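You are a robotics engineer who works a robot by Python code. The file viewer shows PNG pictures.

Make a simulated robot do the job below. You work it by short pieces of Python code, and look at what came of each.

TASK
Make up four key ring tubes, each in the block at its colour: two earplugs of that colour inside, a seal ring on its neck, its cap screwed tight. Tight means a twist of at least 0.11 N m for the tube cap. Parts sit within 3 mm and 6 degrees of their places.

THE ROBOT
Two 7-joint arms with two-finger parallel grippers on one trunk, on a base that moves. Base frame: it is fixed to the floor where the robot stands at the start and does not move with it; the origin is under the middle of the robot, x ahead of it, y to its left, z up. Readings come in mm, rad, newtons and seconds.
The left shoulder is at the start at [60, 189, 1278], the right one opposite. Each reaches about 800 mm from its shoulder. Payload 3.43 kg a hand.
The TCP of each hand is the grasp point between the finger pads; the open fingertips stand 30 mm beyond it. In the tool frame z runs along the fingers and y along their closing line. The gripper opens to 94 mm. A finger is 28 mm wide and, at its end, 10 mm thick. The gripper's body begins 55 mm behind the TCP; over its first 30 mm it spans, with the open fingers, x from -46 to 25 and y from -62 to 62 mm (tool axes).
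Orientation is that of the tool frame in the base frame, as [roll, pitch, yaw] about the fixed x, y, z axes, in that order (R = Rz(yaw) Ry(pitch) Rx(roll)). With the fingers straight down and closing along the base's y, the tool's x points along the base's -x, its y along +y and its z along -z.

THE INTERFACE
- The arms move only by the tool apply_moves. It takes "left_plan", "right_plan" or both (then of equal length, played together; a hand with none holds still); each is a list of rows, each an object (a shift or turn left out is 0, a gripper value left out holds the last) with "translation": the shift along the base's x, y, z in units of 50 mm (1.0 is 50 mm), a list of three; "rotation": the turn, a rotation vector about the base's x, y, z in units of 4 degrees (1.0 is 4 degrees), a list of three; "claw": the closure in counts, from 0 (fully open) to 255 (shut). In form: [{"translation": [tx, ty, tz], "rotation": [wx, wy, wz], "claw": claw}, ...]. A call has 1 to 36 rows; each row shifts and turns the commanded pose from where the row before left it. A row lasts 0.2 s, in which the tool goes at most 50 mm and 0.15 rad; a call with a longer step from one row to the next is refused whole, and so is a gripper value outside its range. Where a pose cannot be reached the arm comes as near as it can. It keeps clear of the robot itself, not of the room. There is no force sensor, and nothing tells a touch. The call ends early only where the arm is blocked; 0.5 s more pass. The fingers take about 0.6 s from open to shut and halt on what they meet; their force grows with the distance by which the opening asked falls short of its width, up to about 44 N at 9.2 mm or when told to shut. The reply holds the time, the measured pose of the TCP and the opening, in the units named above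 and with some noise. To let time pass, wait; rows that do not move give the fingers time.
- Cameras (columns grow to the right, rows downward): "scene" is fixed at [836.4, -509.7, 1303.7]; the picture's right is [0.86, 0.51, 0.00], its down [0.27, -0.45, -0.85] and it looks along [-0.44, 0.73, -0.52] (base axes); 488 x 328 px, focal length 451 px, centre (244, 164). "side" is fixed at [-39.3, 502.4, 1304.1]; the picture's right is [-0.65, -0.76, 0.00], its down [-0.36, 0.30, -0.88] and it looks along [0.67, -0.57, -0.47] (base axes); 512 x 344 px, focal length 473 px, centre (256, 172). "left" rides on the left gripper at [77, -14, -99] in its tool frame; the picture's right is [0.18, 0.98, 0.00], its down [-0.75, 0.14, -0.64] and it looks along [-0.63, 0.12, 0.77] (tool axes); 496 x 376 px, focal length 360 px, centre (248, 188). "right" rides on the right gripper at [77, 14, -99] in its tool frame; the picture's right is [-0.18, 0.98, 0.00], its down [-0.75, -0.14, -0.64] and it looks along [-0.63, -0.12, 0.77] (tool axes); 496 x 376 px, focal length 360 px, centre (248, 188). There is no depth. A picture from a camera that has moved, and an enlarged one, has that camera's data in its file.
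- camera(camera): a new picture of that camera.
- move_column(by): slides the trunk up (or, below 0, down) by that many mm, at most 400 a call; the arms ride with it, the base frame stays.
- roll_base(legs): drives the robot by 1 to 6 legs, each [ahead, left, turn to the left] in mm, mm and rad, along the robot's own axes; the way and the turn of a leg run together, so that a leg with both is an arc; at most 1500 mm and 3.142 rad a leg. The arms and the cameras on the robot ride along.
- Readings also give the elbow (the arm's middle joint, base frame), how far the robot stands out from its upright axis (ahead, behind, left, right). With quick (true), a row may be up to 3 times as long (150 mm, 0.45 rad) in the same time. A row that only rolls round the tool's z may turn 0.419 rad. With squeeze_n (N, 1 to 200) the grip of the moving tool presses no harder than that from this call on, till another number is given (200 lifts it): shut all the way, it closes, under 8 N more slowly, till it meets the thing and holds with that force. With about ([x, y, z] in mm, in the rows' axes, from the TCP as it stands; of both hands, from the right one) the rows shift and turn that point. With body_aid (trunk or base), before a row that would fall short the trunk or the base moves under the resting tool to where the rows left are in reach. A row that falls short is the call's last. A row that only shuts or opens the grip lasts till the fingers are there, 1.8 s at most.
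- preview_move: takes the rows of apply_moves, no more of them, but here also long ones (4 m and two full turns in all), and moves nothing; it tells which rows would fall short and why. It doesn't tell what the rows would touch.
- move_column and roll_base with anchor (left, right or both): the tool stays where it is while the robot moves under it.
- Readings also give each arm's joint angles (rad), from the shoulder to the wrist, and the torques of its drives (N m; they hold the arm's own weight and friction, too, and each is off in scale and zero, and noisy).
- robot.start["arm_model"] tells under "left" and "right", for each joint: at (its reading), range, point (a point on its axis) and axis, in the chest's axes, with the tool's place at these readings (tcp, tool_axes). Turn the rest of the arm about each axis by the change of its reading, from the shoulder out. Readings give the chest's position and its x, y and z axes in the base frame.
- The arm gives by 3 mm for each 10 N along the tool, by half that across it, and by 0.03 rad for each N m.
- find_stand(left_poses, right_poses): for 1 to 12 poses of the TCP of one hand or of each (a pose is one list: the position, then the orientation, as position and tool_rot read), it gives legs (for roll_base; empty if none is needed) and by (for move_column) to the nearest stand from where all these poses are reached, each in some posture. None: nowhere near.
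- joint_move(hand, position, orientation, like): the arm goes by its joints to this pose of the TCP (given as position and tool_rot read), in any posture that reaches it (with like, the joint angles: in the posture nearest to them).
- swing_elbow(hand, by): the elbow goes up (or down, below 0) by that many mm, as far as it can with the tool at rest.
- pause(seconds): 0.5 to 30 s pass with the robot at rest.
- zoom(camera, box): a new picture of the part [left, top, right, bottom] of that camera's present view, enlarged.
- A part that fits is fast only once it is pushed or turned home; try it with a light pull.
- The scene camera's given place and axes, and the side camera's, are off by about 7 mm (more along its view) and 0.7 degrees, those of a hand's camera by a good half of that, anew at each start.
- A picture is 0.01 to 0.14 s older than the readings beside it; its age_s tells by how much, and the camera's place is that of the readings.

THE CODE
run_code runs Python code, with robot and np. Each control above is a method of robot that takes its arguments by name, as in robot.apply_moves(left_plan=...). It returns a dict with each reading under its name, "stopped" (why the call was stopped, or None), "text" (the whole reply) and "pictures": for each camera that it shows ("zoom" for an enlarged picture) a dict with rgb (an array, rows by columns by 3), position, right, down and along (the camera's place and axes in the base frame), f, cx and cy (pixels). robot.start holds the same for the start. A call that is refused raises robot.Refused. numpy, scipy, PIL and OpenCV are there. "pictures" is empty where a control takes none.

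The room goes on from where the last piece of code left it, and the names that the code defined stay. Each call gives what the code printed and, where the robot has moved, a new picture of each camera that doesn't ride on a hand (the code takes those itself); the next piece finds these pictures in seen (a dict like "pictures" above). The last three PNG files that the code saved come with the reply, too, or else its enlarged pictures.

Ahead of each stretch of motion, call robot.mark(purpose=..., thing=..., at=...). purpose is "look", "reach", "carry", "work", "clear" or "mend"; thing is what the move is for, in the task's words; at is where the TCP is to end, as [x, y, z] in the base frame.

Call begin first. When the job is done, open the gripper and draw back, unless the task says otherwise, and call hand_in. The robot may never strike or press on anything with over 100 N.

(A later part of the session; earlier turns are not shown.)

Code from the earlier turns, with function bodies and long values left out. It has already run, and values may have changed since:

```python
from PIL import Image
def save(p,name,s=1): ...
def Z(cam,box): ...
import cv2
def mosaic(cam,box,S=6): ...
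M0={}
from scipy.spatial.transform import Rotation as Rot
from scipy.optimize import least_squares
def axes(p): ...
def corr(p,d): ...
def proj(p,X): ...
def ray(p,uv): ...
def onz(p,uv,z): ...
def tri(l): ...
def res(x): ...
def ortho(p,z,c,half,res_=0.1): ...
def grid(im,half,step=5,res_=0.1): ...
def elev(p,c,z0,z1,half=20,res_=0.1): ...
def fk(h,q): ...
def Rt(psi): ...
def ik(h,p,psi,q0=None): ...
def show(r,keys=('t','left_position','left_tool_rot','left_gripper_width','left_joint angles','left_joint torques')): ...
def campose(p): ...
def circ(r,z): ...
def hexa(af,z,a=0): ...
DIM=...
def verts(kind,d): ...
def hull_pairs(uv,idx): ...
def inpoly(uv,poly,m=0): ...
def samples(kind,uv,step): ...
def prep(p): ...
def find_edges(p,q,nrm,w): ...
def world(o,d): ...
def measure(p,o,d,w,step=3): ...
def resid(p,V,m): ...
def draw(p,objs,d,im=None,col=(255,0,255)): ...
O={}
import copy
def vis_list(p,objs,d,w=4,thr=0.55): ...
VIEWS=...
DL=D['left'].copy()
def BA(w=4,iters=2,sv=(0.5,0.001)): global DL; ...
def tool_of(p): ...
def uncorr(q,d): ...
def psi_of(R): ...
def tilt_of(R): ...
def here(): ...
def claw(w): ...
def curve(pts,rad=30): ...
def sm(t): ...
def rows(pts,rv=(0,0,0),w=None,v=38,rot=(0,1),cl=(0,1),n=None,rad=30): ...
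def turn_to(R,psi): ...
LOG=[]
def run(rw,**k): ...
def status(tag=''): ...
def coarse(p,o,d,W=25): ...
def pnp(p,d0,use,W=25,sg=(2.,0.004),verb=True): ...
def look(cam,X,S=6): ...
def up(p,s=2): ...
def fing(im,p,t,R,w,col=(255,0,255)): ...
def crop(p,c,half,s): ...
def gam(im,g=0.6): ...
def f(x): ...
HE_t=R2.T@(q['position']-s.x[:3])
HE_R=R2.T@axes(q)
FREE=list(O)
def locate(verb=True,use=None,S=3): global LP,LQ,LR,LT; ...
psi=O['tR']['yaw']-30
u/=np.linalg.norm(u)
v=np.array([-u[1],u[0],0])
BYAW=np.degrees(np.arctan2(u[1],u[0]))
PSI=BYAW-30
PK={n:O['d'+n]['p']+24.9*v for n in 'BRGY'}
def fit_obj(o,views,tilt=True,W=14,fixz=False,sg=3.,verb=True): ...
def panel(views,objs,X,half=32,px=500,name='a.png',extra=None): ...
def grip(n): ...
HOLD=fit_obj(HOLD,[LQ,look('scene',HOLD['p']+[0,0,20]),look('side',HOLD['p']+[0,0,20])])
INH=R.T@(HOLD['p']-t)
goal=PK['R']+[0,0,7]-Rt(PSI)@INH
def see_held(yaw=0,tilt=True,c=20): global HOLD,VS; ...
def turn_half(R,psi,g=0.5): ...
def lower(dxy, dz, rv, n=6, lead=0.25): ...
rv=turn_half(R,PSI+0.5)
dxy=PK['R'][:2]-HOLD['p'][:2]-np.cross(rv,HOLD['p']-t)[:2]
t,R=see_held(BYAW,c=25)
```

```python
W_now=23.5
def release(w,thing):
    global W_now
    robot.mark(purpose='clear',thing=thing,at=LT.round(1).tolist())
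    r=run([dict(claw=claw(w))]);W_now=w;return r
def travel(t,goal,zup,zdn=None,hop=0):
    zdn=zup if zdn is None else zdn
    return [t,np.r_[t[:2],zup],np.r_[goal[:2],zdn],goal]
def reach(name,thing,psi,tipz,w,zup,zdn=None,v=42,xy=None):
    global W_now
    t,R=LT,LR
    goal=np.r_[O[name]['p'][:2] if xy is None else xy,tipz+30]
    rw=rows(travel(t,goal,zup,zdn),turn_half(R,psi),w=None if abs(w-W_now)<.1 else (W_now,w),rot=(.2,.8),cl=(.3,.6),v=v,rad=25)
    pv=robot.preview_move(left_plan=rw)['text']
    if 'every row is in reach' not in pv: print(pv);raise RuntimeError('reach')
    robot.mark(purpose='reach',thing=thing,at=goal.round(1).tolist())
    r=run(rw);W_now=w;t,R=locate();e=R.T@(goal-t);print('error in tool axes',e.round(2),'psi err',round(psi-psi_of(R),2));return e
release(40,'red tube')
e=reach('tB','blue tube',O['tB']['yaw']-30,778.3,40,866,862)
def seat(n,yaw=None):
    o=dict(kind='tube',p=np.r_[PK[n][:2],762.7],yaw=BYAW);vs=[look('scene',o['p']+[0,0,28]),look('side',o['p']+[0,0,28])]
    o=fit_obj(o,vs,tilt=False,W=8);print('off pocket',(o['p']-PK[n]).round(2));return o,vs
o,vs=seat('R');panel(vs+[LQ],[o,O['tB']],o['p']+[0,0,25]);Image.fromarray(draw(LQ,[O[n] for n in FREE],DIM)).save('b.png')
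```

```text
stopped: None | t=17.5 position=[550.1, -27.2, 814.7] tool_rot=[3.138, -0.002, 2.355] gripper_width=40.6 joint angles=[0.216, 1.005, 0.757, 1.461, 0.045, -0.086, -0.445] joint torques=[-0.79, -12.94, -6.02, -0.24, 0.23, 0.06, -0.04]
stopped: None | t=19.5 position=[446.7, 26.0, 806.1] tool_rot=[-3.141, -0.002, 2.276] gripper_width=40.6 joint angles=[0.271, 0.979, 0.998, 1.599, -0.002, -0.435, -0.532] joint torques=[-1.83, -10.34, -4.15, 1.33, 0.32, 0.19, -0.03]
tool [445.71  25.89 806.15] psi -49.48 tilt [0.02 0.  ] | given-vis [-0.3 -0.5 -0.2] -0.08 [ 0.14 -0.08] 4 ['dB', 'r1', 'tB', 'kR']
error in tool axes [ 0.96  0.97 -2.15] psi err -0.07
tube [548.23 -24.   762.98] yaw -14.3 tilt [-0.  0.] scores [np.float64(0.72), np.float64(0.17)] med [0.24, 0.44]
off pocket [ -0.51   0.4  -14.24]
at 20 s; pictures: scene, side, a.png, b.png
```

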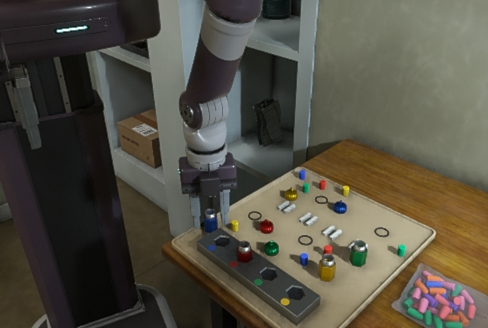

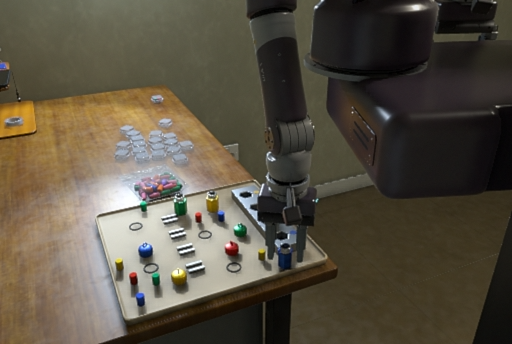

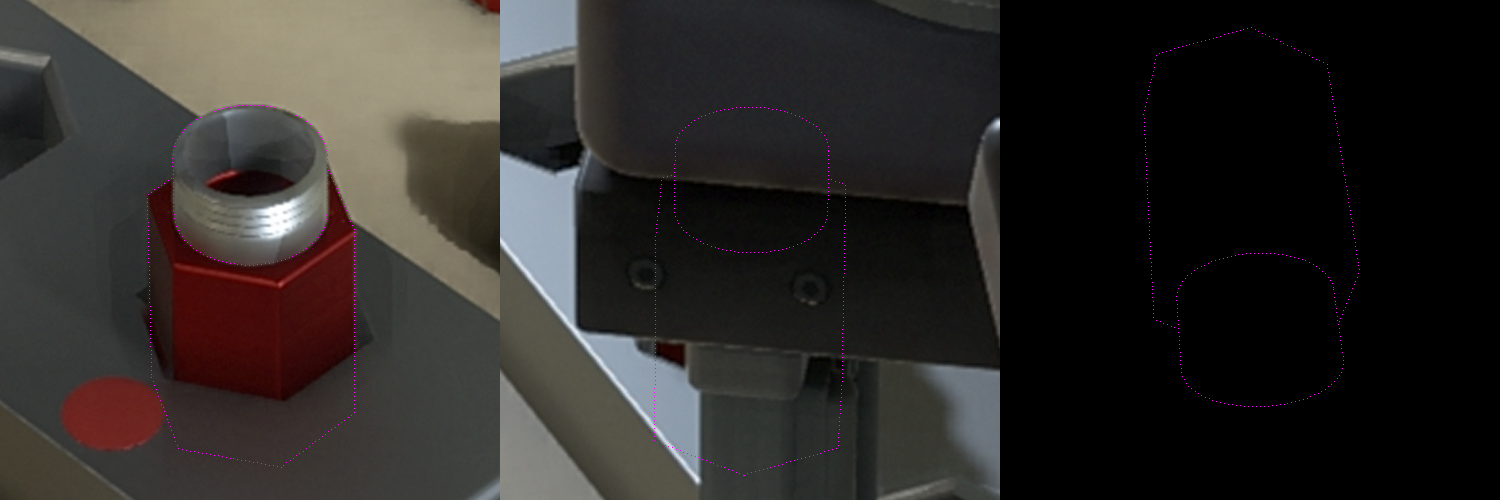

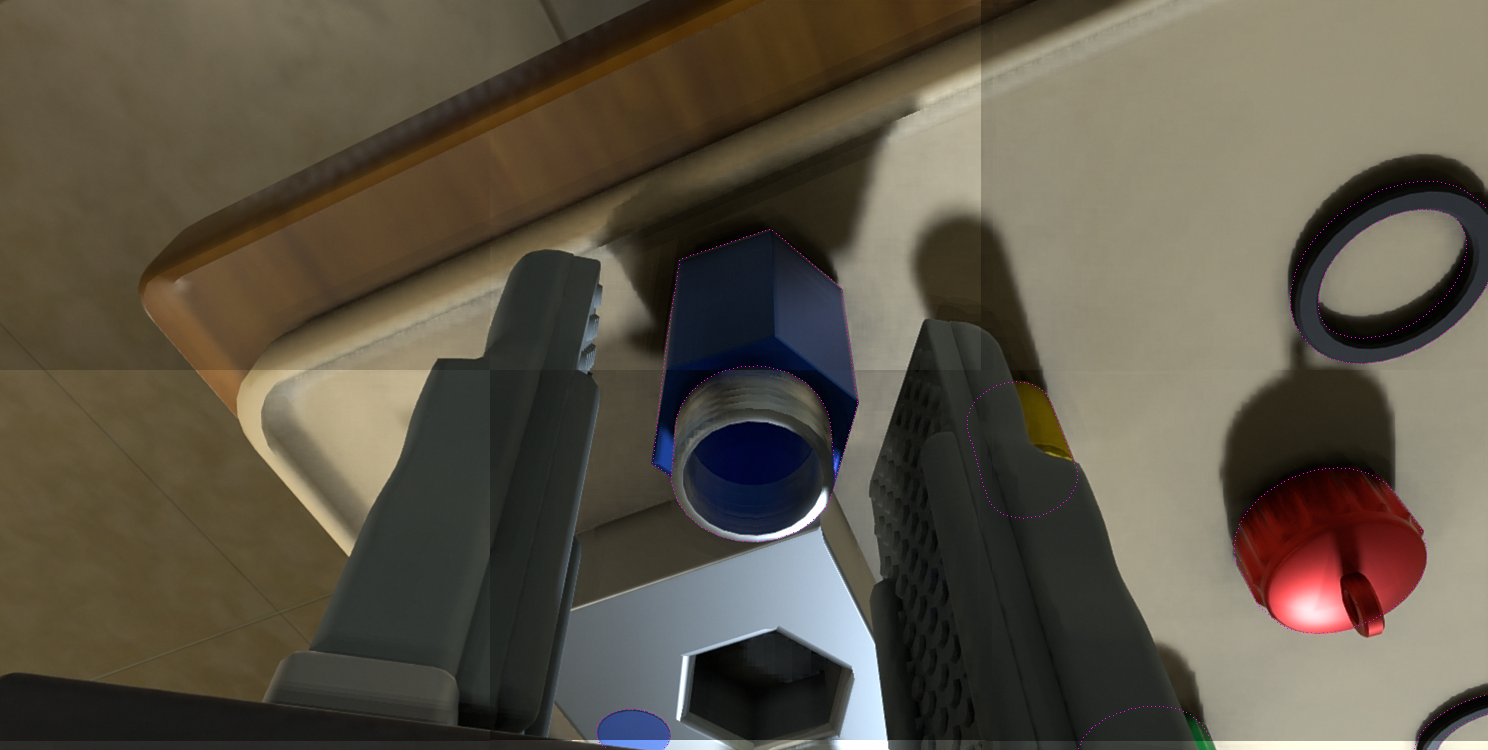

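```python
CMD=LT.copy();OFF=[]
def run(rw,**k):
    global CMD
    r=robot.apply_moves(left_plan=rw,**k);show(r);LOG.append(r)
    CMD=CMD+50*np.sum([x.get('translation',[0,0,0]) for x in rw],0)
    if r['stopped']: print(r['text'])
    return r
FREEOFF=np.zeros(3)
def note_free():
    global FREEOFF
    FREEOFF=LT-CMD;OFF.append((LT.copy(),FREEOFF.copy(),tilt_of(LR)));print('   actual-commanded',FREEOFF.round(2))
def take(name,force,c=20,tilt=True):
    global HOLD,INH,W_now,VS
    r=grip(force);W_now=r['left_gripper_width'];t,R=locate()
    HOLD=copy.deepcopy(O[name]);FREE.remove(name);X=HOLD['p']+[0,0,c]
    VS=[LQ,look('scene',X),look('side',X)];HOLD=fit_obj(HOLD,VS,tilt=tilt)
    INH=R.T@(HOLD['p']-t);print('in hand',INH.round(2))
def carry(X,thing,zup,zdn=None,psi=None,end_dz=0,v=42):
    psi=PSI if psi is None else psi
    t,R=CMD+FREEOFF,LR;goal=np.array(X)-Rt(psi)@INH
    rw=rows(travel(t,goal,zup,zdn),turn_half(R,psi),rot=(.15,.85),v=v,rad=22)
    pv=robot.preview_move(left_plan=rw)['text']
    if 'every row is in reach' not in pv: print(pv);raise RuntimeError('reach')
    robot.mark(purpose='carry',thing=thing,at=(goal+[0,0,end_dz]).round(1).tolist())
    return run(rw)
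take('tB',18)
carry(PK['B']+[0,0,6],'blue tube',850,848,end_dz=-20)
t,R=see_held(BYAW);note_free();print('off',HOLD['p']-PK['B']);panel(VS,[HOLD],HOLD['p']+[0,0,15]);
```

```text
stopped: None | t=20.9 position=[445.8, 27.0, 806.2] tool_rot=[-3.136, 0.001, 2.276] gripper_width=23.3 joint angles=[0.283, 0.977, 0.998, 1.599, -0.012, -0.433, -0.534] joint torques=[-1.5, -9.99, -4.04, 1.18, 0.37, 0.2, -0.12]
tool [446.42  26.36 806.32] psi -49.08 tilt [ 0.16 -0.1 ] | given-vis [ 1.   0.8 -1.5] -0.44 [0.07 0.32] 4 ['pY2', 'r1', 'tB', 'kR']
tube [445.52  27.42 758.28] yaw -19.3 tilt [-0.1  0.1] scores [np.float64(0.78), np.float64(0.8), np.float64(0.8)] med [0.33, 0.51, 0.72]
in hand [ 1.24  0.06 48.04]
stopped: None | t=22.2 position=[495.3, -10.0, 831.7] tool_rot=[-3.139, 0.004, 2.336] gripper_width=23.3 joint angles=[0.199, 0.901, 0.888, 1.6, -0.012, -0.251, -0.391] joint torques=[-1.14, -11.63, -5.19, 0.67, 0.2, 0.03, -0.02]
tool [495.31  -9.93 831.48] psi -46.16 tilt [-0.05  0.17] | given-vis [-0.1 -1.1 -1.6] -0.05 [-0.04 -0.04] 4 ['dR', 'pB2', 'kR', 'kG']
tube [494.64  -9.2  783.13] yaw -16.5 tilt [-0.2 -0. ] scores [np.float64(0.71), np.float64(0.69), np.float64(0.88)] med [0.27, 0.28, 0.46]
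in hand [ 1.12  0.08 48.35]
   actual-commanded [-0.36  0.47  0.23]
off [-0.202  0.274  5.915]
at 22 s; pictures: scene, side, a.png
```

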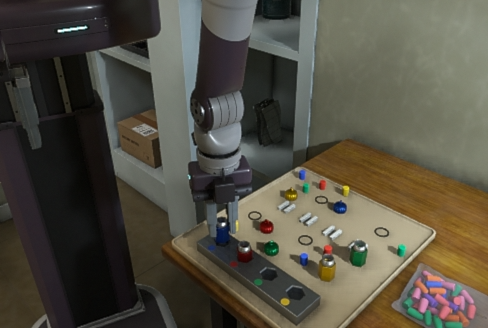

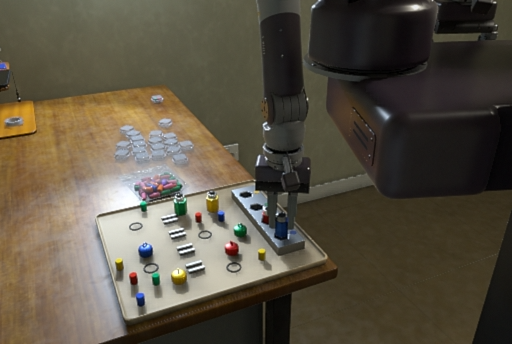

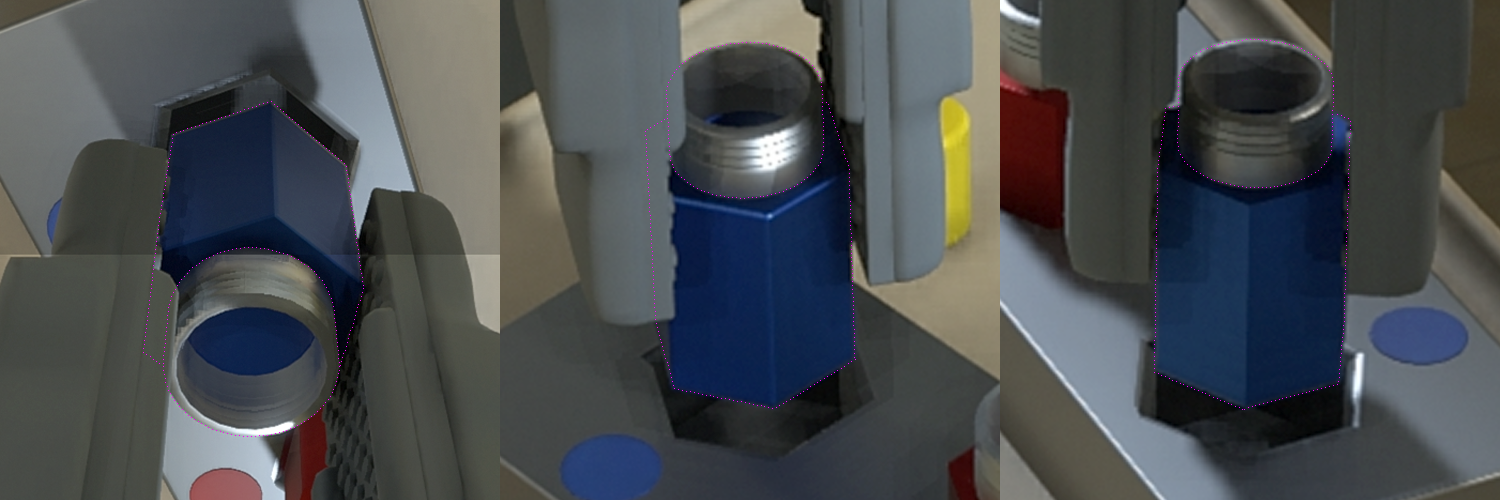

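```python
def reach(name,thing,psi,tipz,w,zup,zdn=None,v=42,xy=None,cl=(.3,.6)):
    global W_now
    t,R=CMD+FREEOFF,LR
    goal=np.r_[O[name]['p'][:2] if xy is None else xy,tipz+30]
    rw=rows(travel(t,goal,zup,zdn),turn_half(R,psi),w=None if abs(w-W_now)<.1 else (W_now,w),rot=(.2,.8),cl=cl,v=v,rad=25)
    pv=robot.preview_move(left_plan=rw)['text']
    if 'every row is in reach' not in pv: print(pv);raise RuntimeError('reach')
    robot.mark(purpose='reach',thing=thing,at=goal.round(1).tolist())
    r=run(rw);W_now=w;t,R=locate();note_free();e=R.T@(goal-t);print('error in tool axes',e.round(2),'psi err',round(psi-psi_of(R),2));return e
def insert_tube(n):
    rv=turn_half(LR,psi_of(LR)+0.7*(BYAW-HOLD['yaw']))
    dxy=PK[n][:2]-HOLD['p'][:2]-np.cross(rv,HOLD['p']-LT)[:2]
    r=run(lower(dxy,763.1-HOLD['p'][2],rv,n=6,lead=0.15))
    t,R=locate();z=(t+R@INH)[2];print('tube bottom z',round(z,2));return z
z=insert_tube('B')
assert z<764.6
release(40,'blue tube')
e=reach('tY','yellow tube',O['tY']['yaw']-30,778.3,40,862,858)
o,vs=seat('B');o2,vs2=seat('R')
Image.fromarray(np.hstack([panel(vs,[o],o['p']+[0,0,25],name=None,px=380),panel(vs2,[o2],o2['p']+[0,0,25],name=None,px=380)])).save('a.png');Image.fromarray(draw(LQ,[O[n] for n in FREE],DIM)).save('b.png')
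```

```text
stopped: None | t=23.5 position=[495.8, -10.0, 812.4] tool_rot=[-3.14, 0.001, 2.354] gripper_width=23.3 joint angles=[0.201, 0.976, 0.883, 1.534, -0.01, -0.253, -0.377] joint torques=[-1.88, -10.44, -5.38, -0.08, 0.05, 0.1, 0.0]
tool [495.49  -9.7  812.32] psi -45.11 tilt [0.13 0.14] | given-vis [ 1.1 -0.6 -1. ] -0.05 [0.11 0.01] 3 ['dR', 'pY2', 'kG']
tube bottom z 764.28
stopped: None | t=24.2 position=[496.2, -8.3, 811.5] tool_rot=[-3.14, -0.001, 2.354] gripper_width=40.3 joint angles=[0.202, 0.979, 0.881, 1.531, -0.009, -0.25, -0.38] joint torques=[-1.39, -11.47, -4.96, 0.52, 0.18, 0.04, -0.01]
stopped: None | t=26.7 position=[679.2, 18.4, 809.1] tool_rot=[-3.14, -0.001, 2.354] gripper_width=40.3 joint angles=[0.443, 1.25, 0.503, 1.105, 0.007, 0.286, -0.637] joint torques=[-1.12, -15.26, -7.76, -2.49, 0.36, 0.03, -0.12]
tool [678.96  19.04 809.01] psi -45.18 tilt [0.18 0.04] | given-vis [ 0.7  0.1 -0.6] -0.02 [0.04 0.06] 5 ['dY', 'pB2', 'pR2', 'tG', 'tY']
   actual-commanded [0.   0.05 0.94]
error in tool axes [0.55 0.04 0.71] psi err 0.33
tube [494.74  -9.26 763.67] yaw -15.6 tilt [0. 0.] scores [np.float64(0.67), np.float64(0.77)] med [0.28, 0.34]
off pocket [ -0.1    0.21 -13.54]
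tube [548.62 -24.65 763.6 ] yaw -15.2 tilt [0. 0.] scores [np.float64(0.75), np.float64(0.82)] med [0.23, 0.4]
off pocket [ -0.12  -0.25 -13.61]
at 27 s; pictures: scene, side, a.png, b.png
```

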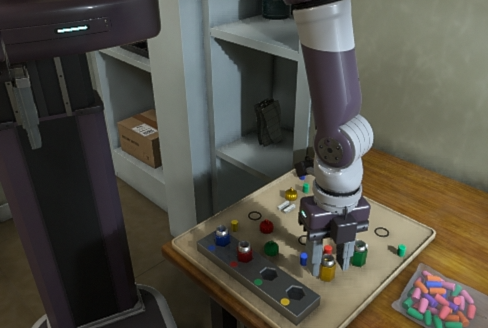

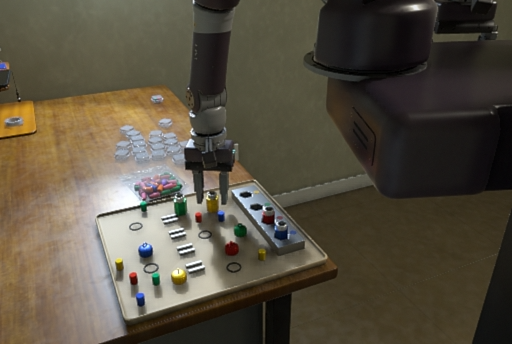

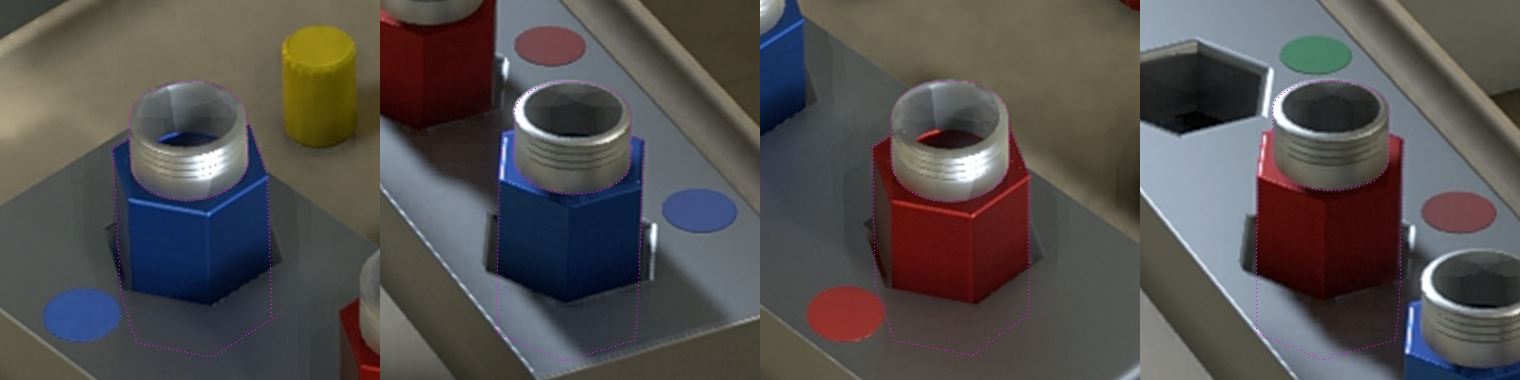

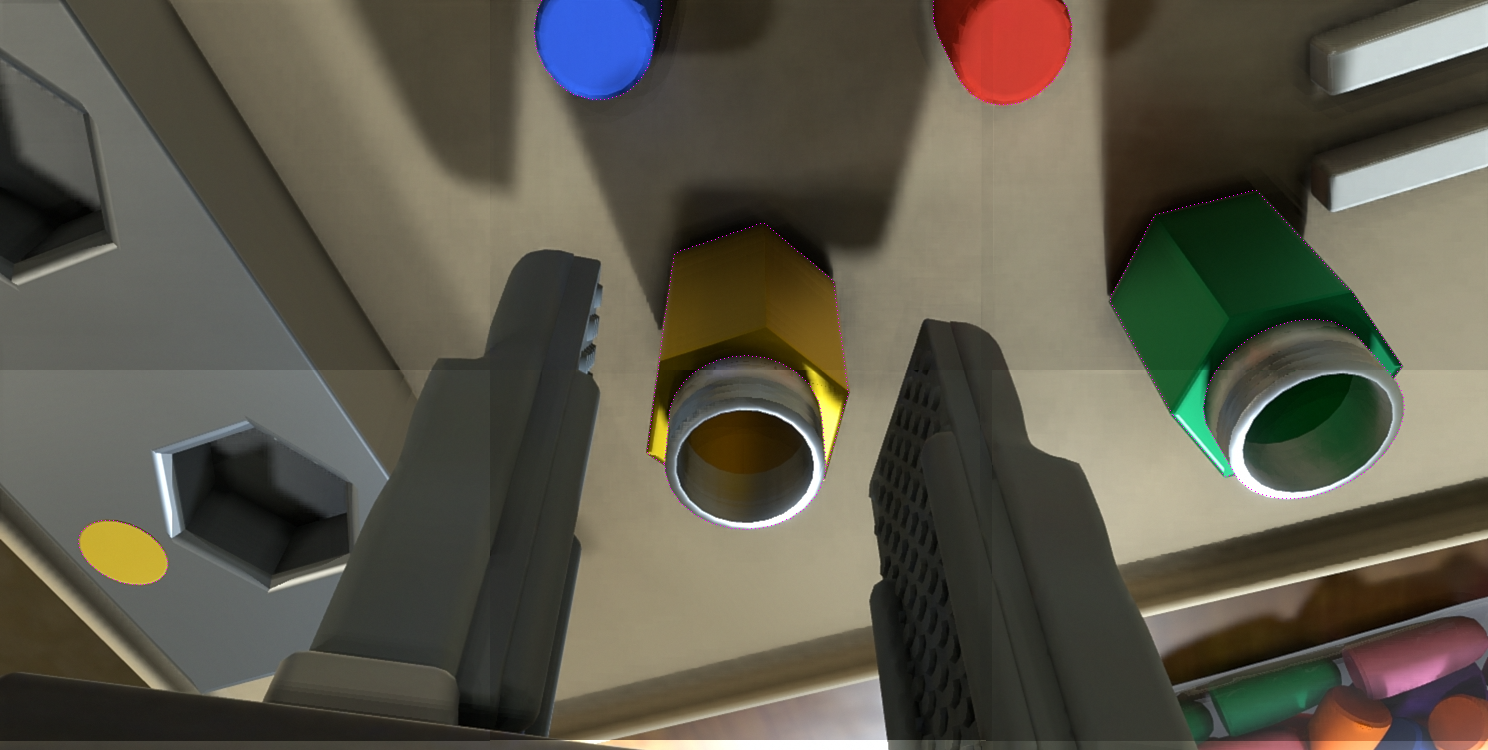

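```python
ZSEAT=763.63
def locate(verb=True,use=None,S=3):
    global LP,LQ,LT,LR,NL
    LP=mosaic('left',[0,0,496,250],S=S)
    tg,Rg=tool_of(LP);d0=DL.copy()
    pe=0.7*(CMD+FREEOFF)+0.3*(tg+[-.6,0,1.0])
    d0[:3]=axes(LP).T@(pe+Rg@HE_t-LP['position'])
    try: d,g=pnp(LP,d0,use or FREE,verb=False,W=int(8*S),sg=(1.2,0.002))
    except Exception as ex: d,g=d0,[]
    NL=len(g)
    LQ=corr(LP,d);LR=axes(LQ)@HE_R.T;LT=LQ['position']-LR@HE_t
    if verb: print('tool',LT.round(2),'psi',round(psi_of(LR),2),'tilt',tilt_of(LR).round(2),'| given-vis',(tg-LT).round(1),round(psi_of(Rg)-psi_of(LR),2),(tilt_of(Rg)-tilt_of(LR)).round(2),len(g),g)
    return LT.copy(),LR.copy()
def see_held(yaw=0,tilt=True,c=20):
    global HOLD,VS
    t,R=locate();X=t+R@INH;o=dict(kind=HOLD['kind'],p=X,yaw=yaw)
    VS=[LQ,look('scene',X+[0,0,c]),look('side',X+[0,0,c])]
    HOLD=fit_obj(o,VS if NL>=2 else VS[1:],tilt=tilt);print('in hand',(R.T@(HOLD['p']-t)).round(2));return t,R
take('tY',18)
carry(PK['Y']+[0,0,6],'yellow tube',853,851,end_dz=-20)
t,R=see_held(BYAW);note_free();print('off',HOLD['p']-PK['Y']);panel(VS,[HOLD],HOLD['p']+[0,0,15]);
```

```text
stopped: None | t=28.0 position=[678.8, 18.3, 808.9] tool_rot=[-3.138, -0.003, 2.357] gripper_width=23.5 joint angles=[0.442, 1.251, 0.501, 1.105, -0.003, 0.286, -0.62] joint torques=[-2.06, -14.64, -8.22, -2.67, 0.24, 0.04, -0.05]
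tool [678.65  19.07 808.85] psi -44.89 tilt [ 0.25 -0.16] | given-vis [ 0.8 -0.4 -1.6] 0.02 [0.03 0.05] 5 ['dY', 'pB2', 'pR2', 'tG', 'tY']
tube [678.52  19.27 757.79] yaw -15.2 tilt [0.2 0.3] scores [np.float64(0.77), np.float64(0.8), np.float64(0.79)] med [0.5, 0.37, 0.39]
in hand [-0.02  0.11 51.06]
stopped: None | t=29.5 position=[657.7, -53.9, 833.6] tool_rot=[3.139, 0.006, 2.347] gripper_width=23.5 joint angles=[0.253, 1.148, 0.534, 1.185, -0.002, 0.267, -0.443] joint torques=[-1.25, -15.63, -8.06, -2.1, 0.33, 0.02, -0.1]
tool [656.74 -54.18 834.09] psi -45.46 tilt [-0.21  0.05] | given-vis [ 1.1  0.4 -1.4] -0.0 [-0.  0.] 0 []
tube [657.42 -54.56 782.44] yaw -15.7 tilt [ 0.1 -0.4] scores [np.float64(0.68), np.float64(0.82)] med [0.24, 0.46]
in hand [-0.58  0.11 51.65]
   actual-commanded [0.21 0.23 0.76]
off [ 0.798 -0.267  5.231]
at 29 s; pictures: scene, side, a.png
```

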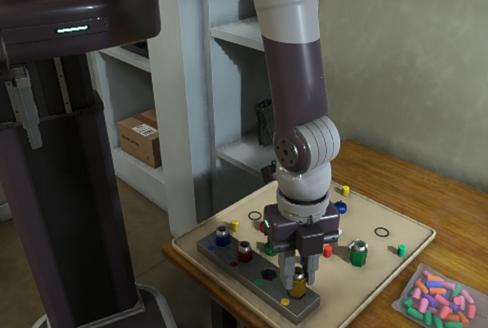

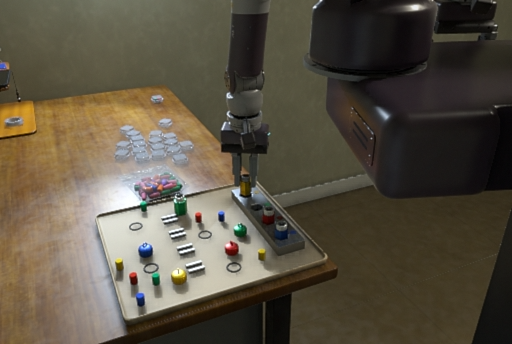

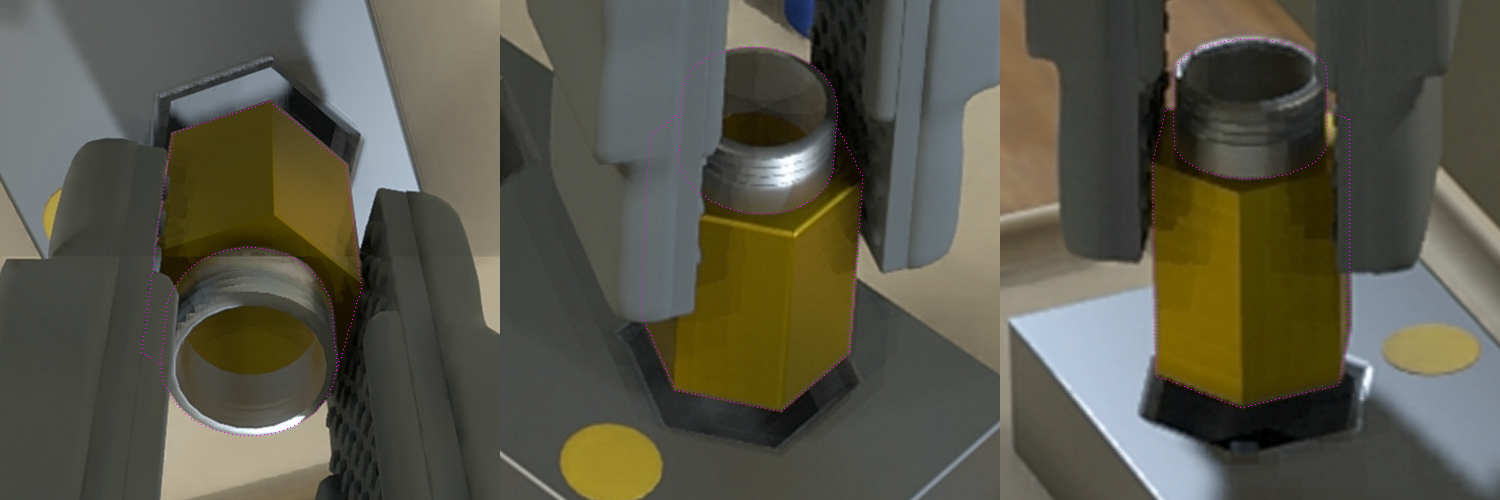

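```python
def insert_tube(n):
    rv=turn_half(LR,psi_of(LR)+0.7*(BYAW-HOLD['yaw']))
    dxy=PK[n][:2]-HOLD['p'][:2]-np.cross(rv,HOLD['p']-LT)[:2]
    r=run(lower(dxy,763.3-HOLD['p'][2],rv,n=6,lead=0.15))
    t,R=locate();o,vs=seat(n);return o['p'][2]
z=insert_tube('Y')
assert z<765
release(40,'yellow tube')
e=reach('tG','green tube',O['tG']['yaw']-30,778.3,40,860,856)
Image.fromarray(draw(LQ,[O[n] for n in FREE],DIM)).save('b.png')
assert abs(e[1])<1.8 and abs(e[0])<3 and abs(e[2])<2.5
take('tG',18)
carry(PK['G']+[0,0,6],'green tube',856,854,end_dz=-20)
t,R=see_held(BYAW);note_free();print('off',HOLD['p']-PK['G']);panel(VS,[HOLD],HOLD['p']+[0,0,15]);
```

```text
stopped: None | t=30.9 position=[656.9, -54.0, 814.9] tool_rot=[3.137, 0.006, 2.347] gripper_width=23.5 joint angles=[0.255, 1.213, 0.525, 1.136, -0.002, 0.26, -0.445] joint torques=[-0.99, -15.43, -8.0, -2.28, 0.2, 0.11, -0.08]
tool [656.38 -54.14 814.85] psi -45.41 tilt [-0.24  0.04] | given-vis [ 0.8 -0.6 -0.9] -0.0 [0. 0.] 1 ['dG']
tube [656.62 -53.76 763.45] yaw -4.4 tilt [ 0. -0.] scores [np.float64(0.51), np.float64(0.64)] med [0.49, 0.68]
off pocket [ -0.01   0.53 -13.76]
stopped: None | t=31.5 position=[656.6, -53.5, 814.8] tool_rot=[3.139, 0.006, 2.347] gripper_width=40.2 joint angles=[0.255, 1.213, 0.525, 1.136, 0.0, 0.26, -0.447] joint torques=[-1.57, -15.0, -8.12, -2.39, 0.26, 0.11, -0.06]
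stopped: None | t=33.6 position=[711.7, 78.7, 808.5] tool_rot=[-3.14, -0.001, 2.271] gripper_width=40.2 joint angles=[0.588, 1.326, 0.435, 0.993, 0.003, 0.386, -0.86] joint torques=[-1.75, -15.82, -8.13, -2.62, 0.2, 0.03, -0.02]
tool [711.59  78.39 808.  ] psi -49.87 tilt [0.14 0.22] | given-vis [ 1.  -0.8 -1.1] -0.05 [ 0.   -0.16] 4 ['pB2', 'pG2', 'pR2', 'tG']
   actual-commanded [-0.76  0.93  0.46]
error in tool axes [-1.16  0.3  -0.3 ] psi err 0.05
stopped: None | t=34.8 position=[712.0, 78.6, 808.7] tool_rot=[-3.141, -0.005, 2.269] gripper_width=23.6 joint angles=[0.586, 1.33, 0.433, 0.991, -0.005, 0.389, -0.852] joint torques=[-2.02, -15.57, -8.55, -3.18, 0.37, 0.04, -0.08]
tool [711.95  78.29 808.34] psi -49.89 tilt [0.1  0.05] | given-vis [ 1.7 -0.5 -0.7] -0.08 [ 0.1  -0.17] 4 ['pB2', 'pG2', 'pR2', 'tG']
tube [712.52  77.72 757.85] yaw -20.0 tilt [0.1 0. ] scores [np.float64(0.75), np.float64(0.8), np.float64(0.61)] med [0.34, 0.38, 0.33]
in hand [-0.84  0.16 50.49]
stopped: None | t=36.8 position=[604.1, -39.3, 833.5] tool_rot=[3.142, -0.002, 2.348] gripper_width=23.4 joint angles=[0.239, 1.03, 0.667, 1.34, -0.024, 0.106, -0.407] joint torques=[-1.46, -14.45, -7.21, -1.37, 0.39, 0.08, -0.12]
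tool [603.95 -39.88 833.77] psi -45.47 tilt [ 0.19 -0.16] | given-vis [ 1.7 -1.  -1.8] -0.02 [ 0.05 -0.04] 2 ['dY', 'pB2']
tube [604.5  -40.19 783.35] yaw -16.1 tilt [0.3 0.1] scores [np.float64(0.66), np.float64(0.59), np.float64(0.79)] med [0.33, 0.37, 0.45]
in hand [-0.81  0.19 50.41]
   actual-commanded [ 1.2  -0.09  0.53]
off [ 1.8  -0.84  6.14]
at 37 s; pictures: scene, side, b.png, a.png
```

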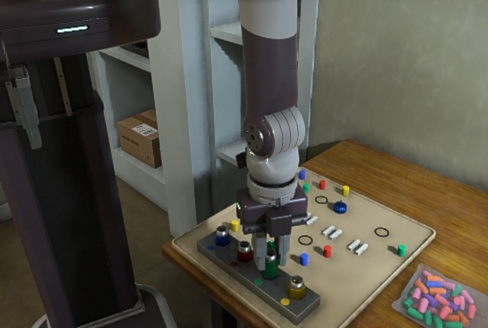

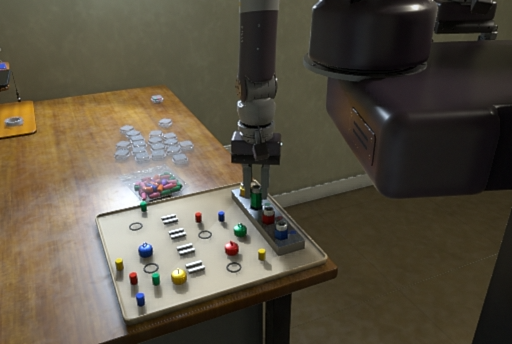

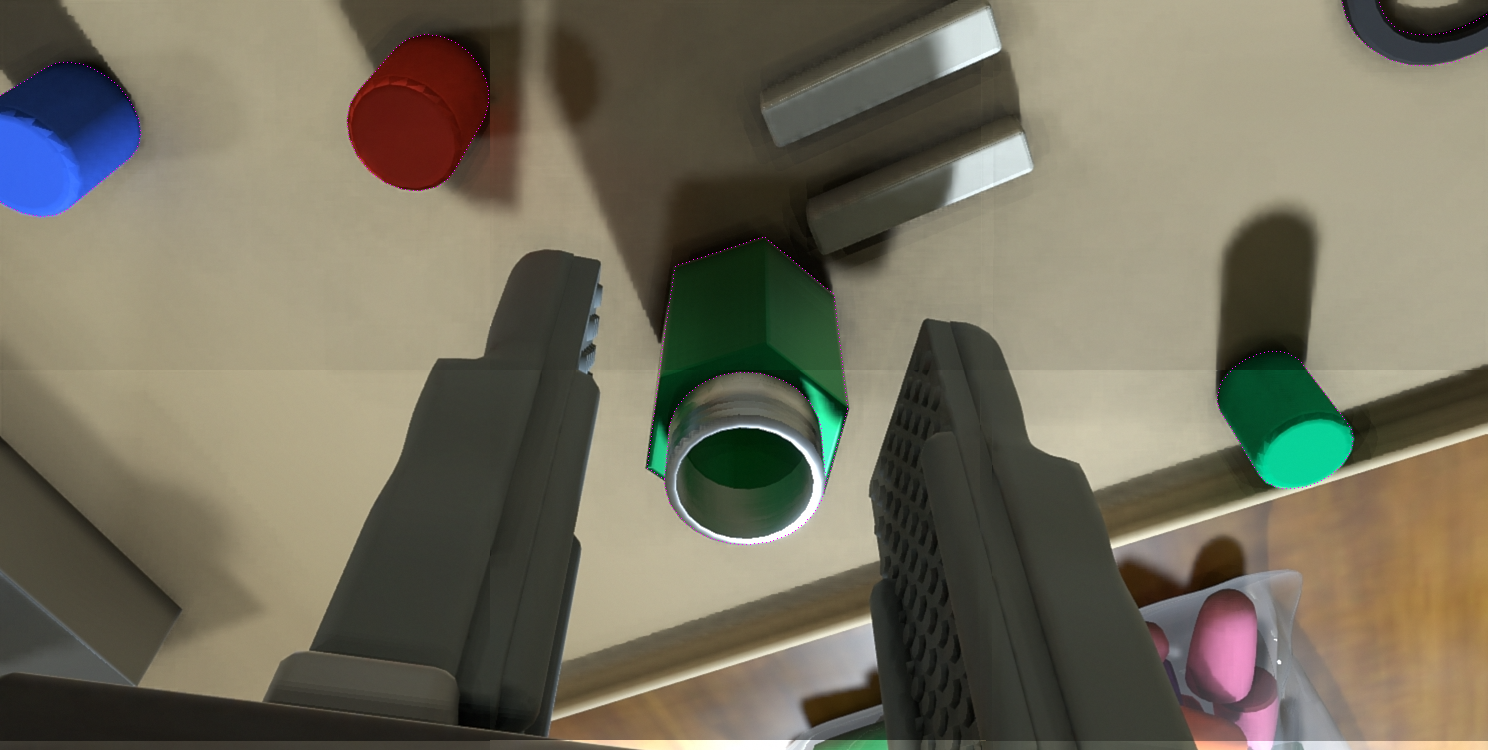

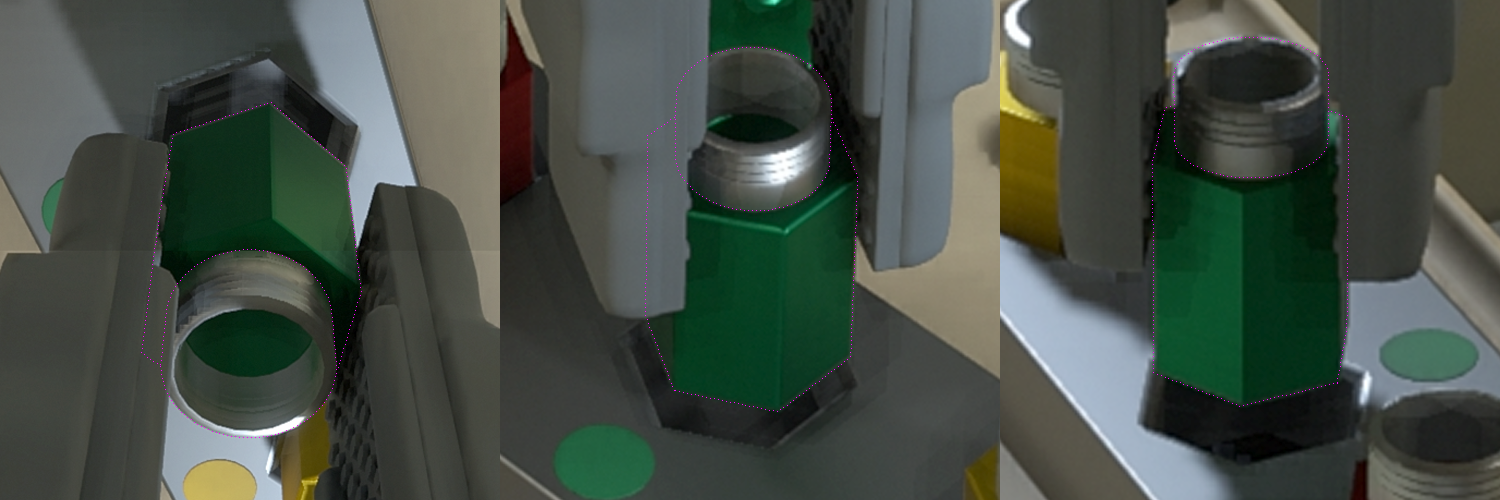

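```python
n='G'
rv=turn_half(LR,psi_of(LR)+0.7*(BYAW-HOLD['yaw']))
dxy=0.85*(PK[n][:2]-HOLD['p'][:2])-np.cross(rv,HOLD['p']-LT)[:2]
r=run(lower(dxy,763.3-HOLD['p'][2],rv,n=7,lead=0.1))
t,R=locate();o,vs=seat(n);panel(vs,[o],o['p']+[0,0,25])
cs=corr(M0['scene'],VIEWS[0]['d']);cd=corr(M0['side'],VIEWS[1]['d'])
print('rail top corner',tri([(cs,(863,315)),(cd,(519,432))]),tri([(cs,(876,321)),(cd,(519,432))]))
print('rim corners',tri([(cs,(812,42)),(cd,(222,872))]),tri([(cs,(1622,428)),(cd,(34,247))]),tri([(cs,(43,492)),(cd,(1421,490))]))
n_=420
Image.fromarray(np.hstack([grid(ortho(cs,764,(620,110),210,0.5),210,50,0.5),grid(ortho(cd,764,(620,110),210,0.5),210,50,0.5)])).save('b.png')
```

```text
stopped: None | t=38.4 position=[601.8, -38.7, 814.3] tool_rot=[3.141, 0.007, 2.357] gripper_width=23.4 joint angles=[0.243, 1.096, 0.665, 1.297, 0.017, 0.079, -0.442] joint torques=[-2.82, -12.45, -6.12, -0.83, 1.33, 0.25, -0.58]
tool [601.54 -38.75 814.27] psi -44.95 tilt [-0.17  0.22] | given-vis [ 1.3 -0.1 -0.7] -0.03 [-0.01 -0.04] 3 ['dR', 'dY', 'pB2']
tube [602.23 -39.14 763.6 ] yaw -5.0 tilt [ 0. -0.] scores [np.float64(0.44), np.float64(0.64)] med [0.28, 0.51]
off pocket [ -0.46   0.2  -13.62]
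rail top corner [594.083 155.243 771.193] [597.595 154.714 769.643]
rim corners [502.463 307.788 761.936] [812.868 223.23  761.329] [407.894 -42.35  762.791]
at 38 s; pictures: scene, side, a.png, b.png
```

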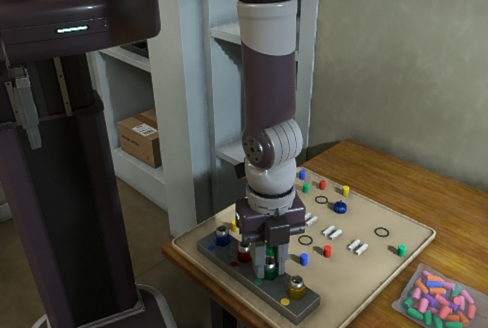

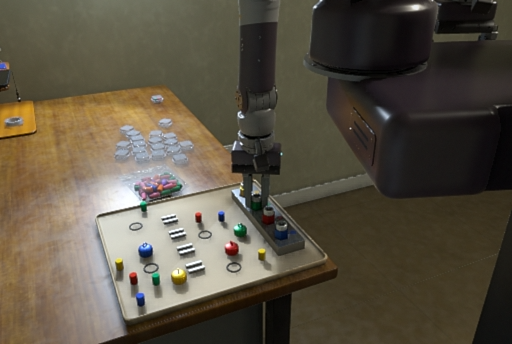

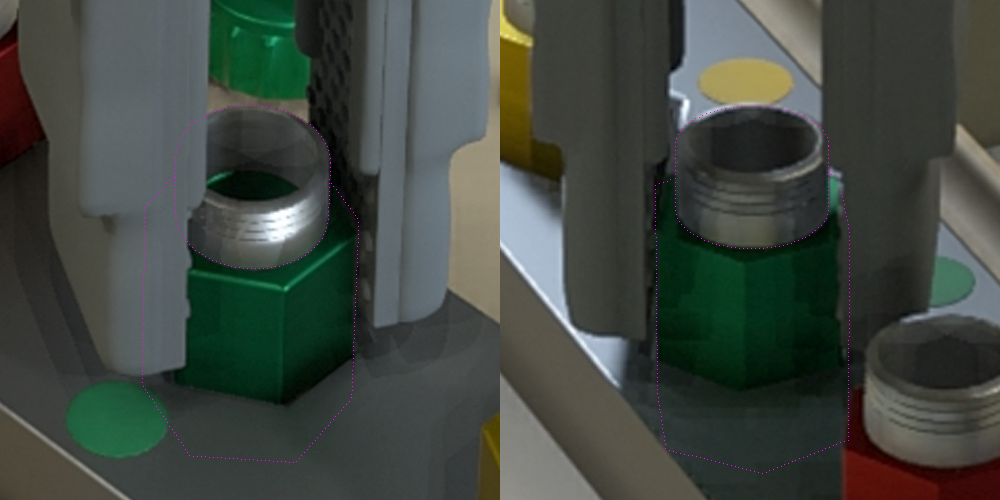

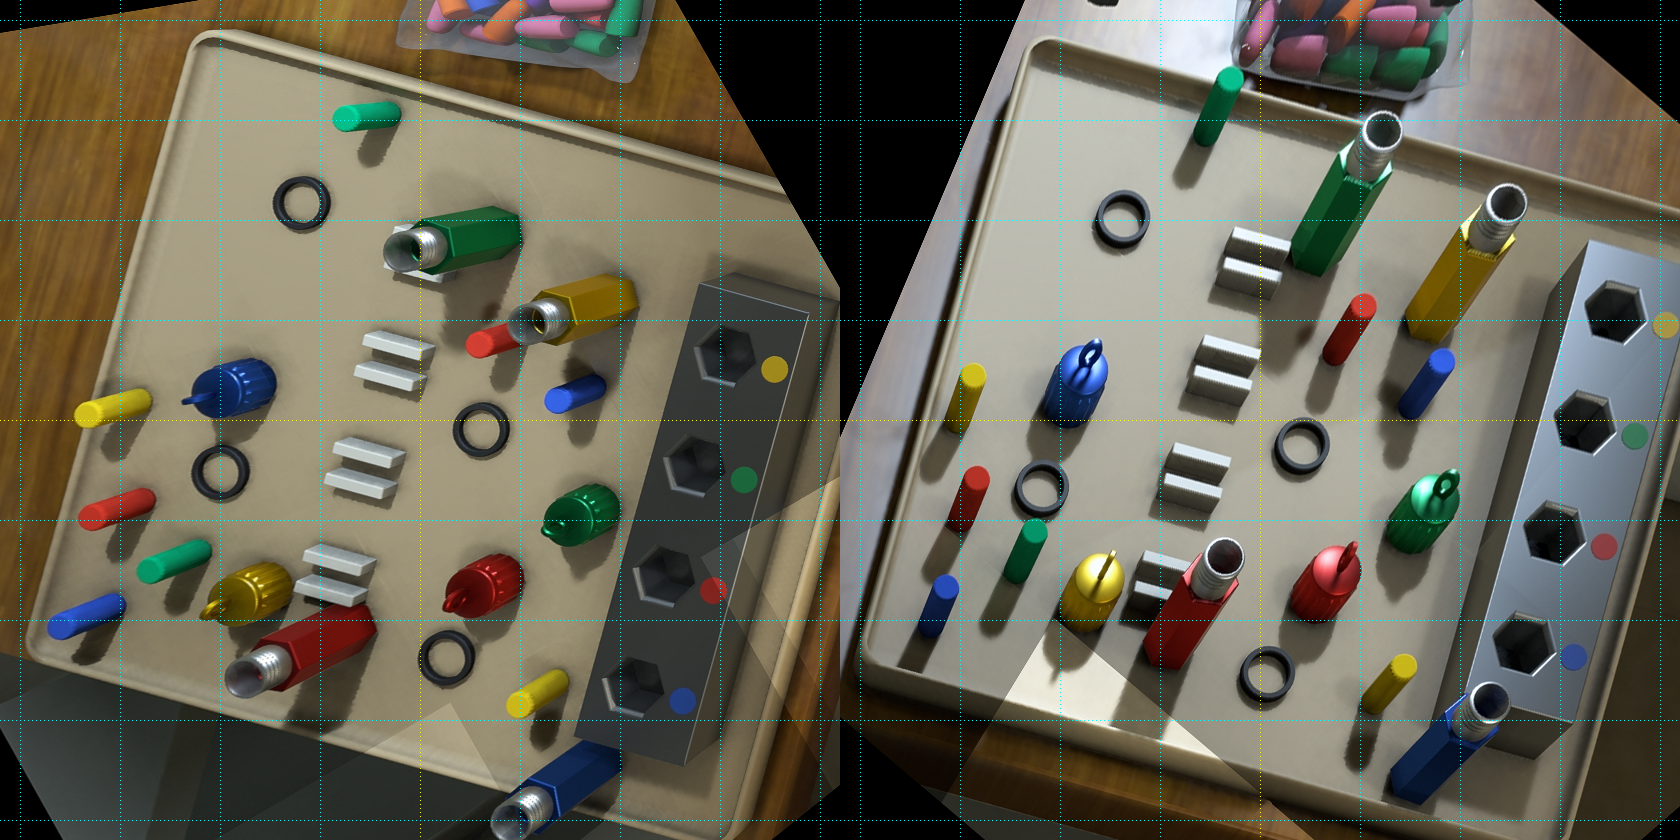

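```python
def rect(c,a,b,n=30):
    s=np.linspace(-1,1,n)[:,None];c=np.array(c[:2]);U,V=u[:2],v[:2]
    return np.vstack([c+s*a*U+b*V,c+s*a*U-b*V,c+a*U+s*b*V,c-a*U+s*b*V])
FIX=[('rail',rect(c,12.5,17.5),764.5) for c in[(543,151.5),(597,136.5),(650.7,121.6),(704.5,106.6)]]
FIX.append(('block',rect((574.2,-37.7),114.5,28,120),777.3))
tc=(np.array([812.9,223.2])+np.array([407.9,-42.4]))/2;FIX.append(('rim',rect(tc,160,180,200),765))
def clear(name,psi,w,tip,gone=()):
    c=O[name]['p'][:2];Rm=Rt(psi)[:2,:2];best=(99,'')
    obs_=list(FIX)+[('t'+k,PK[k][:2]+circ(14,0)[:,:2],820) for k in PK]
    for n in FREE:
        if n==name or n in gone or n[0]=='d':continue
        r_,h={'p':(6.6,776),'k':(13.4,773),'r':(13.3,760.2)}[n[0]];obs_.append((n,O[n]['p'][:2]+circ(r_,0)[:,:2],h))
    for n,pts,h in obs_:
        if h<tip-2: continue
        l=np.abs((pts-c)@Rm);th=11 if h<tip+20 else 18
        d=np.hypot(np.maximum(l[:,0]-14.5,0),np.maximum(l[:,1]-w/2-th,0)).min()
        if d<best[0]: best=(round(float(d),1),n)
    return best
for n in FREE:
    if n[0]=='p': print(n,[(ps,)+clear(n,ps,26,768) for ps in(-105,-90,-75,-60,-45,-30,-15,0,15)])
pl=[n for n in FREE if n[0]=='p']
for n in FREE:
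    if n[0]=='r': print(n,[(ps,)+clear(n,ps,38,758,pl) for ps in(-105,-90,-75,-60,-45,-30,-15,0,15)])
pl+=[n for n in FREE if n[0]=='r']
for n in FREE:
    if n[0]=='k': print(n,[(ps,)+clear(n,ps,38,761,pl) for ps in(-45,-15,15,45,60,75,90,105,120,135,150)])
```

```text
pB1 [(-105, 17.9, 'pG1'), (-90, 22.5, 'pG1'), (-75, 20.8, 'pR1'), (-60, 22.5, 'pR1'), (-45, 27.4, 'pR1'), (-30, 24.3, 'pG1'), (-15, 19.0, 'pG1'), (0, 16.7, 'pG1'), (15, 18.4, 'pG1')]
pB2 [(-105, 22.3, 'kG'), (-90, 17.6, 'pR2'), (-75, 13.2, 'pR2'), (-60, 12.8, 'pR2'), (-45, 15.7, 'pR2'), (-30, 16.2, 'pR2'), (-15, 13.6, 'pR2'), (0, 12.6, 'pR2'), (15, 15.9, 'pR2')]
pG1 [(-105, 9.9, 'kY'), (-90, 6.4, 'kY'), (-75, 0.9, 'kY'), (-60, 0.0, 'kY'), (-45, 0.0, 'kY'), (-30, 1.3, 'kY'), (-15, 0.4, 'kY'), (0, 0.0, 'kY'), (15, 0.0, 'kY')]
pG2 [(-105, 95.0, 'pR2'), (-90, 93.9, 'pR2'), (-75, 95.2, 'pR2'), (-60, 97.9, 'pR2'), (-45, 95.4, 'pR2'), (-30, 93.9, 'pR2'), (-15, 94.9, 'pR2'), (0, 98.1, 'pR2'), (15, 99, '')]
pR1 [(-105, 13.0, 'pG1'), (-90, 7.4, 'pG1'), (-75, 3.8, 'pG1'), (-60, 6.1, 'pG1'), (-45, 7.8, 'pG1'), (-30, 6.9, 'pG1'), (-15, 4.0, 'pG1'), (0, 5.7, 'pG1'), (15, 11.3, 'pG1')]
pR2 [(-105, 23.1, 'pB2'), (-90, 17.6, 'pB2'), (-75, 13.2, 'pB2'), (-60, 12.8, 'pB2'), (-45, 15.7, 'pB2'), (-30, 16.2, 'pB2'), (-15, 13.6, 'pB2'), (0, 12.6, 'pB2'), (15, 15.9, 'pB2')]
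pY1 [(-105, 17.3, 'pR1'), (-90, 19.5, 'pR1'), (-75, 18.3, 'pR1'), (-60, 15.6, 'pR1'), (-45, 16.8, 'pR1'), (-30, 16.3, 'kB'), (-15, 16.2, 'kB'), (0, 19.1, 'kB'), (15, 19.5, 'kB')]
pY2 [(-105, 16.2, 'block'), (-90, 13.7, 'block'), (-75, 9.2, 'block'), (-60, 3.6, 'block'), (-45, 2.8, 'block'), (-30, 3.9, 'block'), (-15, 6.7, 'block'), (0, 4.2, 'block'), (15, 2.8, 'block')]
r1 [(-105, 1.2, 'kR'), (-90, 1.2, 'kR'), (-75, 7.0, 'kR'), (-60, 12.5, 'rail'), (-45, 15.1, 'rail'), (-30, 14.9, 'rail'), (-15, 12.1, 'rail'), (0, 11.4, 'kR'), (15, 4.2, 'kR')]
r2 [(-105, 3.1, 'kB'), (-90, 0.9, 'kB'), (-75, 1.0, 'kB'), (-60, 6.7, 'kB'), (-45, 13.5, 'kB'), (-30, 17.6, 'kB'), (-15, 18.6, 'kB'), (0, 16.4, 'kB'), (15, 11.2, 'kB')]
r3 [(-105, 13.1, 'rail'), (-90, 5.8, 'rail'), (-75, 0.2, 'rail'), (-60, 0.0, 'rail'), (-45, 1.1, 'rail'), (-30, 0.4, 'rail'), (-15, 0.0, 'rail'), (0, 1.3, 'rail'), (15, 2.5, 'rail')]
r4 [(-105, 39.8, 'rim'), (-90, 34.3, 'rail'), (-75, 27.5, 'rail'), (-60, 23.6, 'rail'), (-45, 21.9, 'rail'), (-30, 22.5, 'rail'), (-15, 25.0, 'rail'), (0, 22.4, 'rail'), (15, 21.9, 'rail')]
kB [(-45, 23.6, 'rail'), (-15, 26.2, 'rail'), (15, 25.2, 'rail'), (45, 29.2, 'rail'), (60, 34.7, 'rail'), (75, 41.5, 'rail'), (90, 34.3, 'rail'), (105, 28.6, 'rail'), (120, 24.7, 'rail'), (135, 23.6, 'rail'), (150, 26.3, 'rail')]
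kR [(-45, 22.8, 'rail'), (-15, 19.5, 'kG'), (15, 13.4, 'kG'), (45, 15.7, 'kG'), (60, 13.2, 'kG'), (75, 15.1, 'kG'), (90, 21.0, 'kG'), (105, 28.0, 'kG'), (120, 27.2, 'rail'), (135, 22.8, 'rail'), (150, 23.0, 'rail')]
kG [(-45, 2.3, 'block'), (-15, 5.4, 'block'), (15, 2.3, 'block'), (45, 8.1, 'block'), (60, 13.2, 'kR'), (75, 15.1, 'kR'), (90, 13.5, 'block'), (105, 7.8, 'block'), (120, 3.9, 'block'), (135, 2.3, 'block'), (150, 2.8, 'block')]
kY [(-45, 3.4, 'rail'), (-15, 0.0, 'rail'), (15, 0.0, 'rail'), (45, 0.0, 'rail'), (60, 0.0, 'rail'), (75, 6.6, 'rail'), (90, 8.1, 'rail'), (105, 8.0, 'rail'), (120, 6.4, 'rail'), (135, 3.4, 'rail'), (150, 0.0, 'rail')]
at 38 s; pictures: none, as the robot has not moved
```

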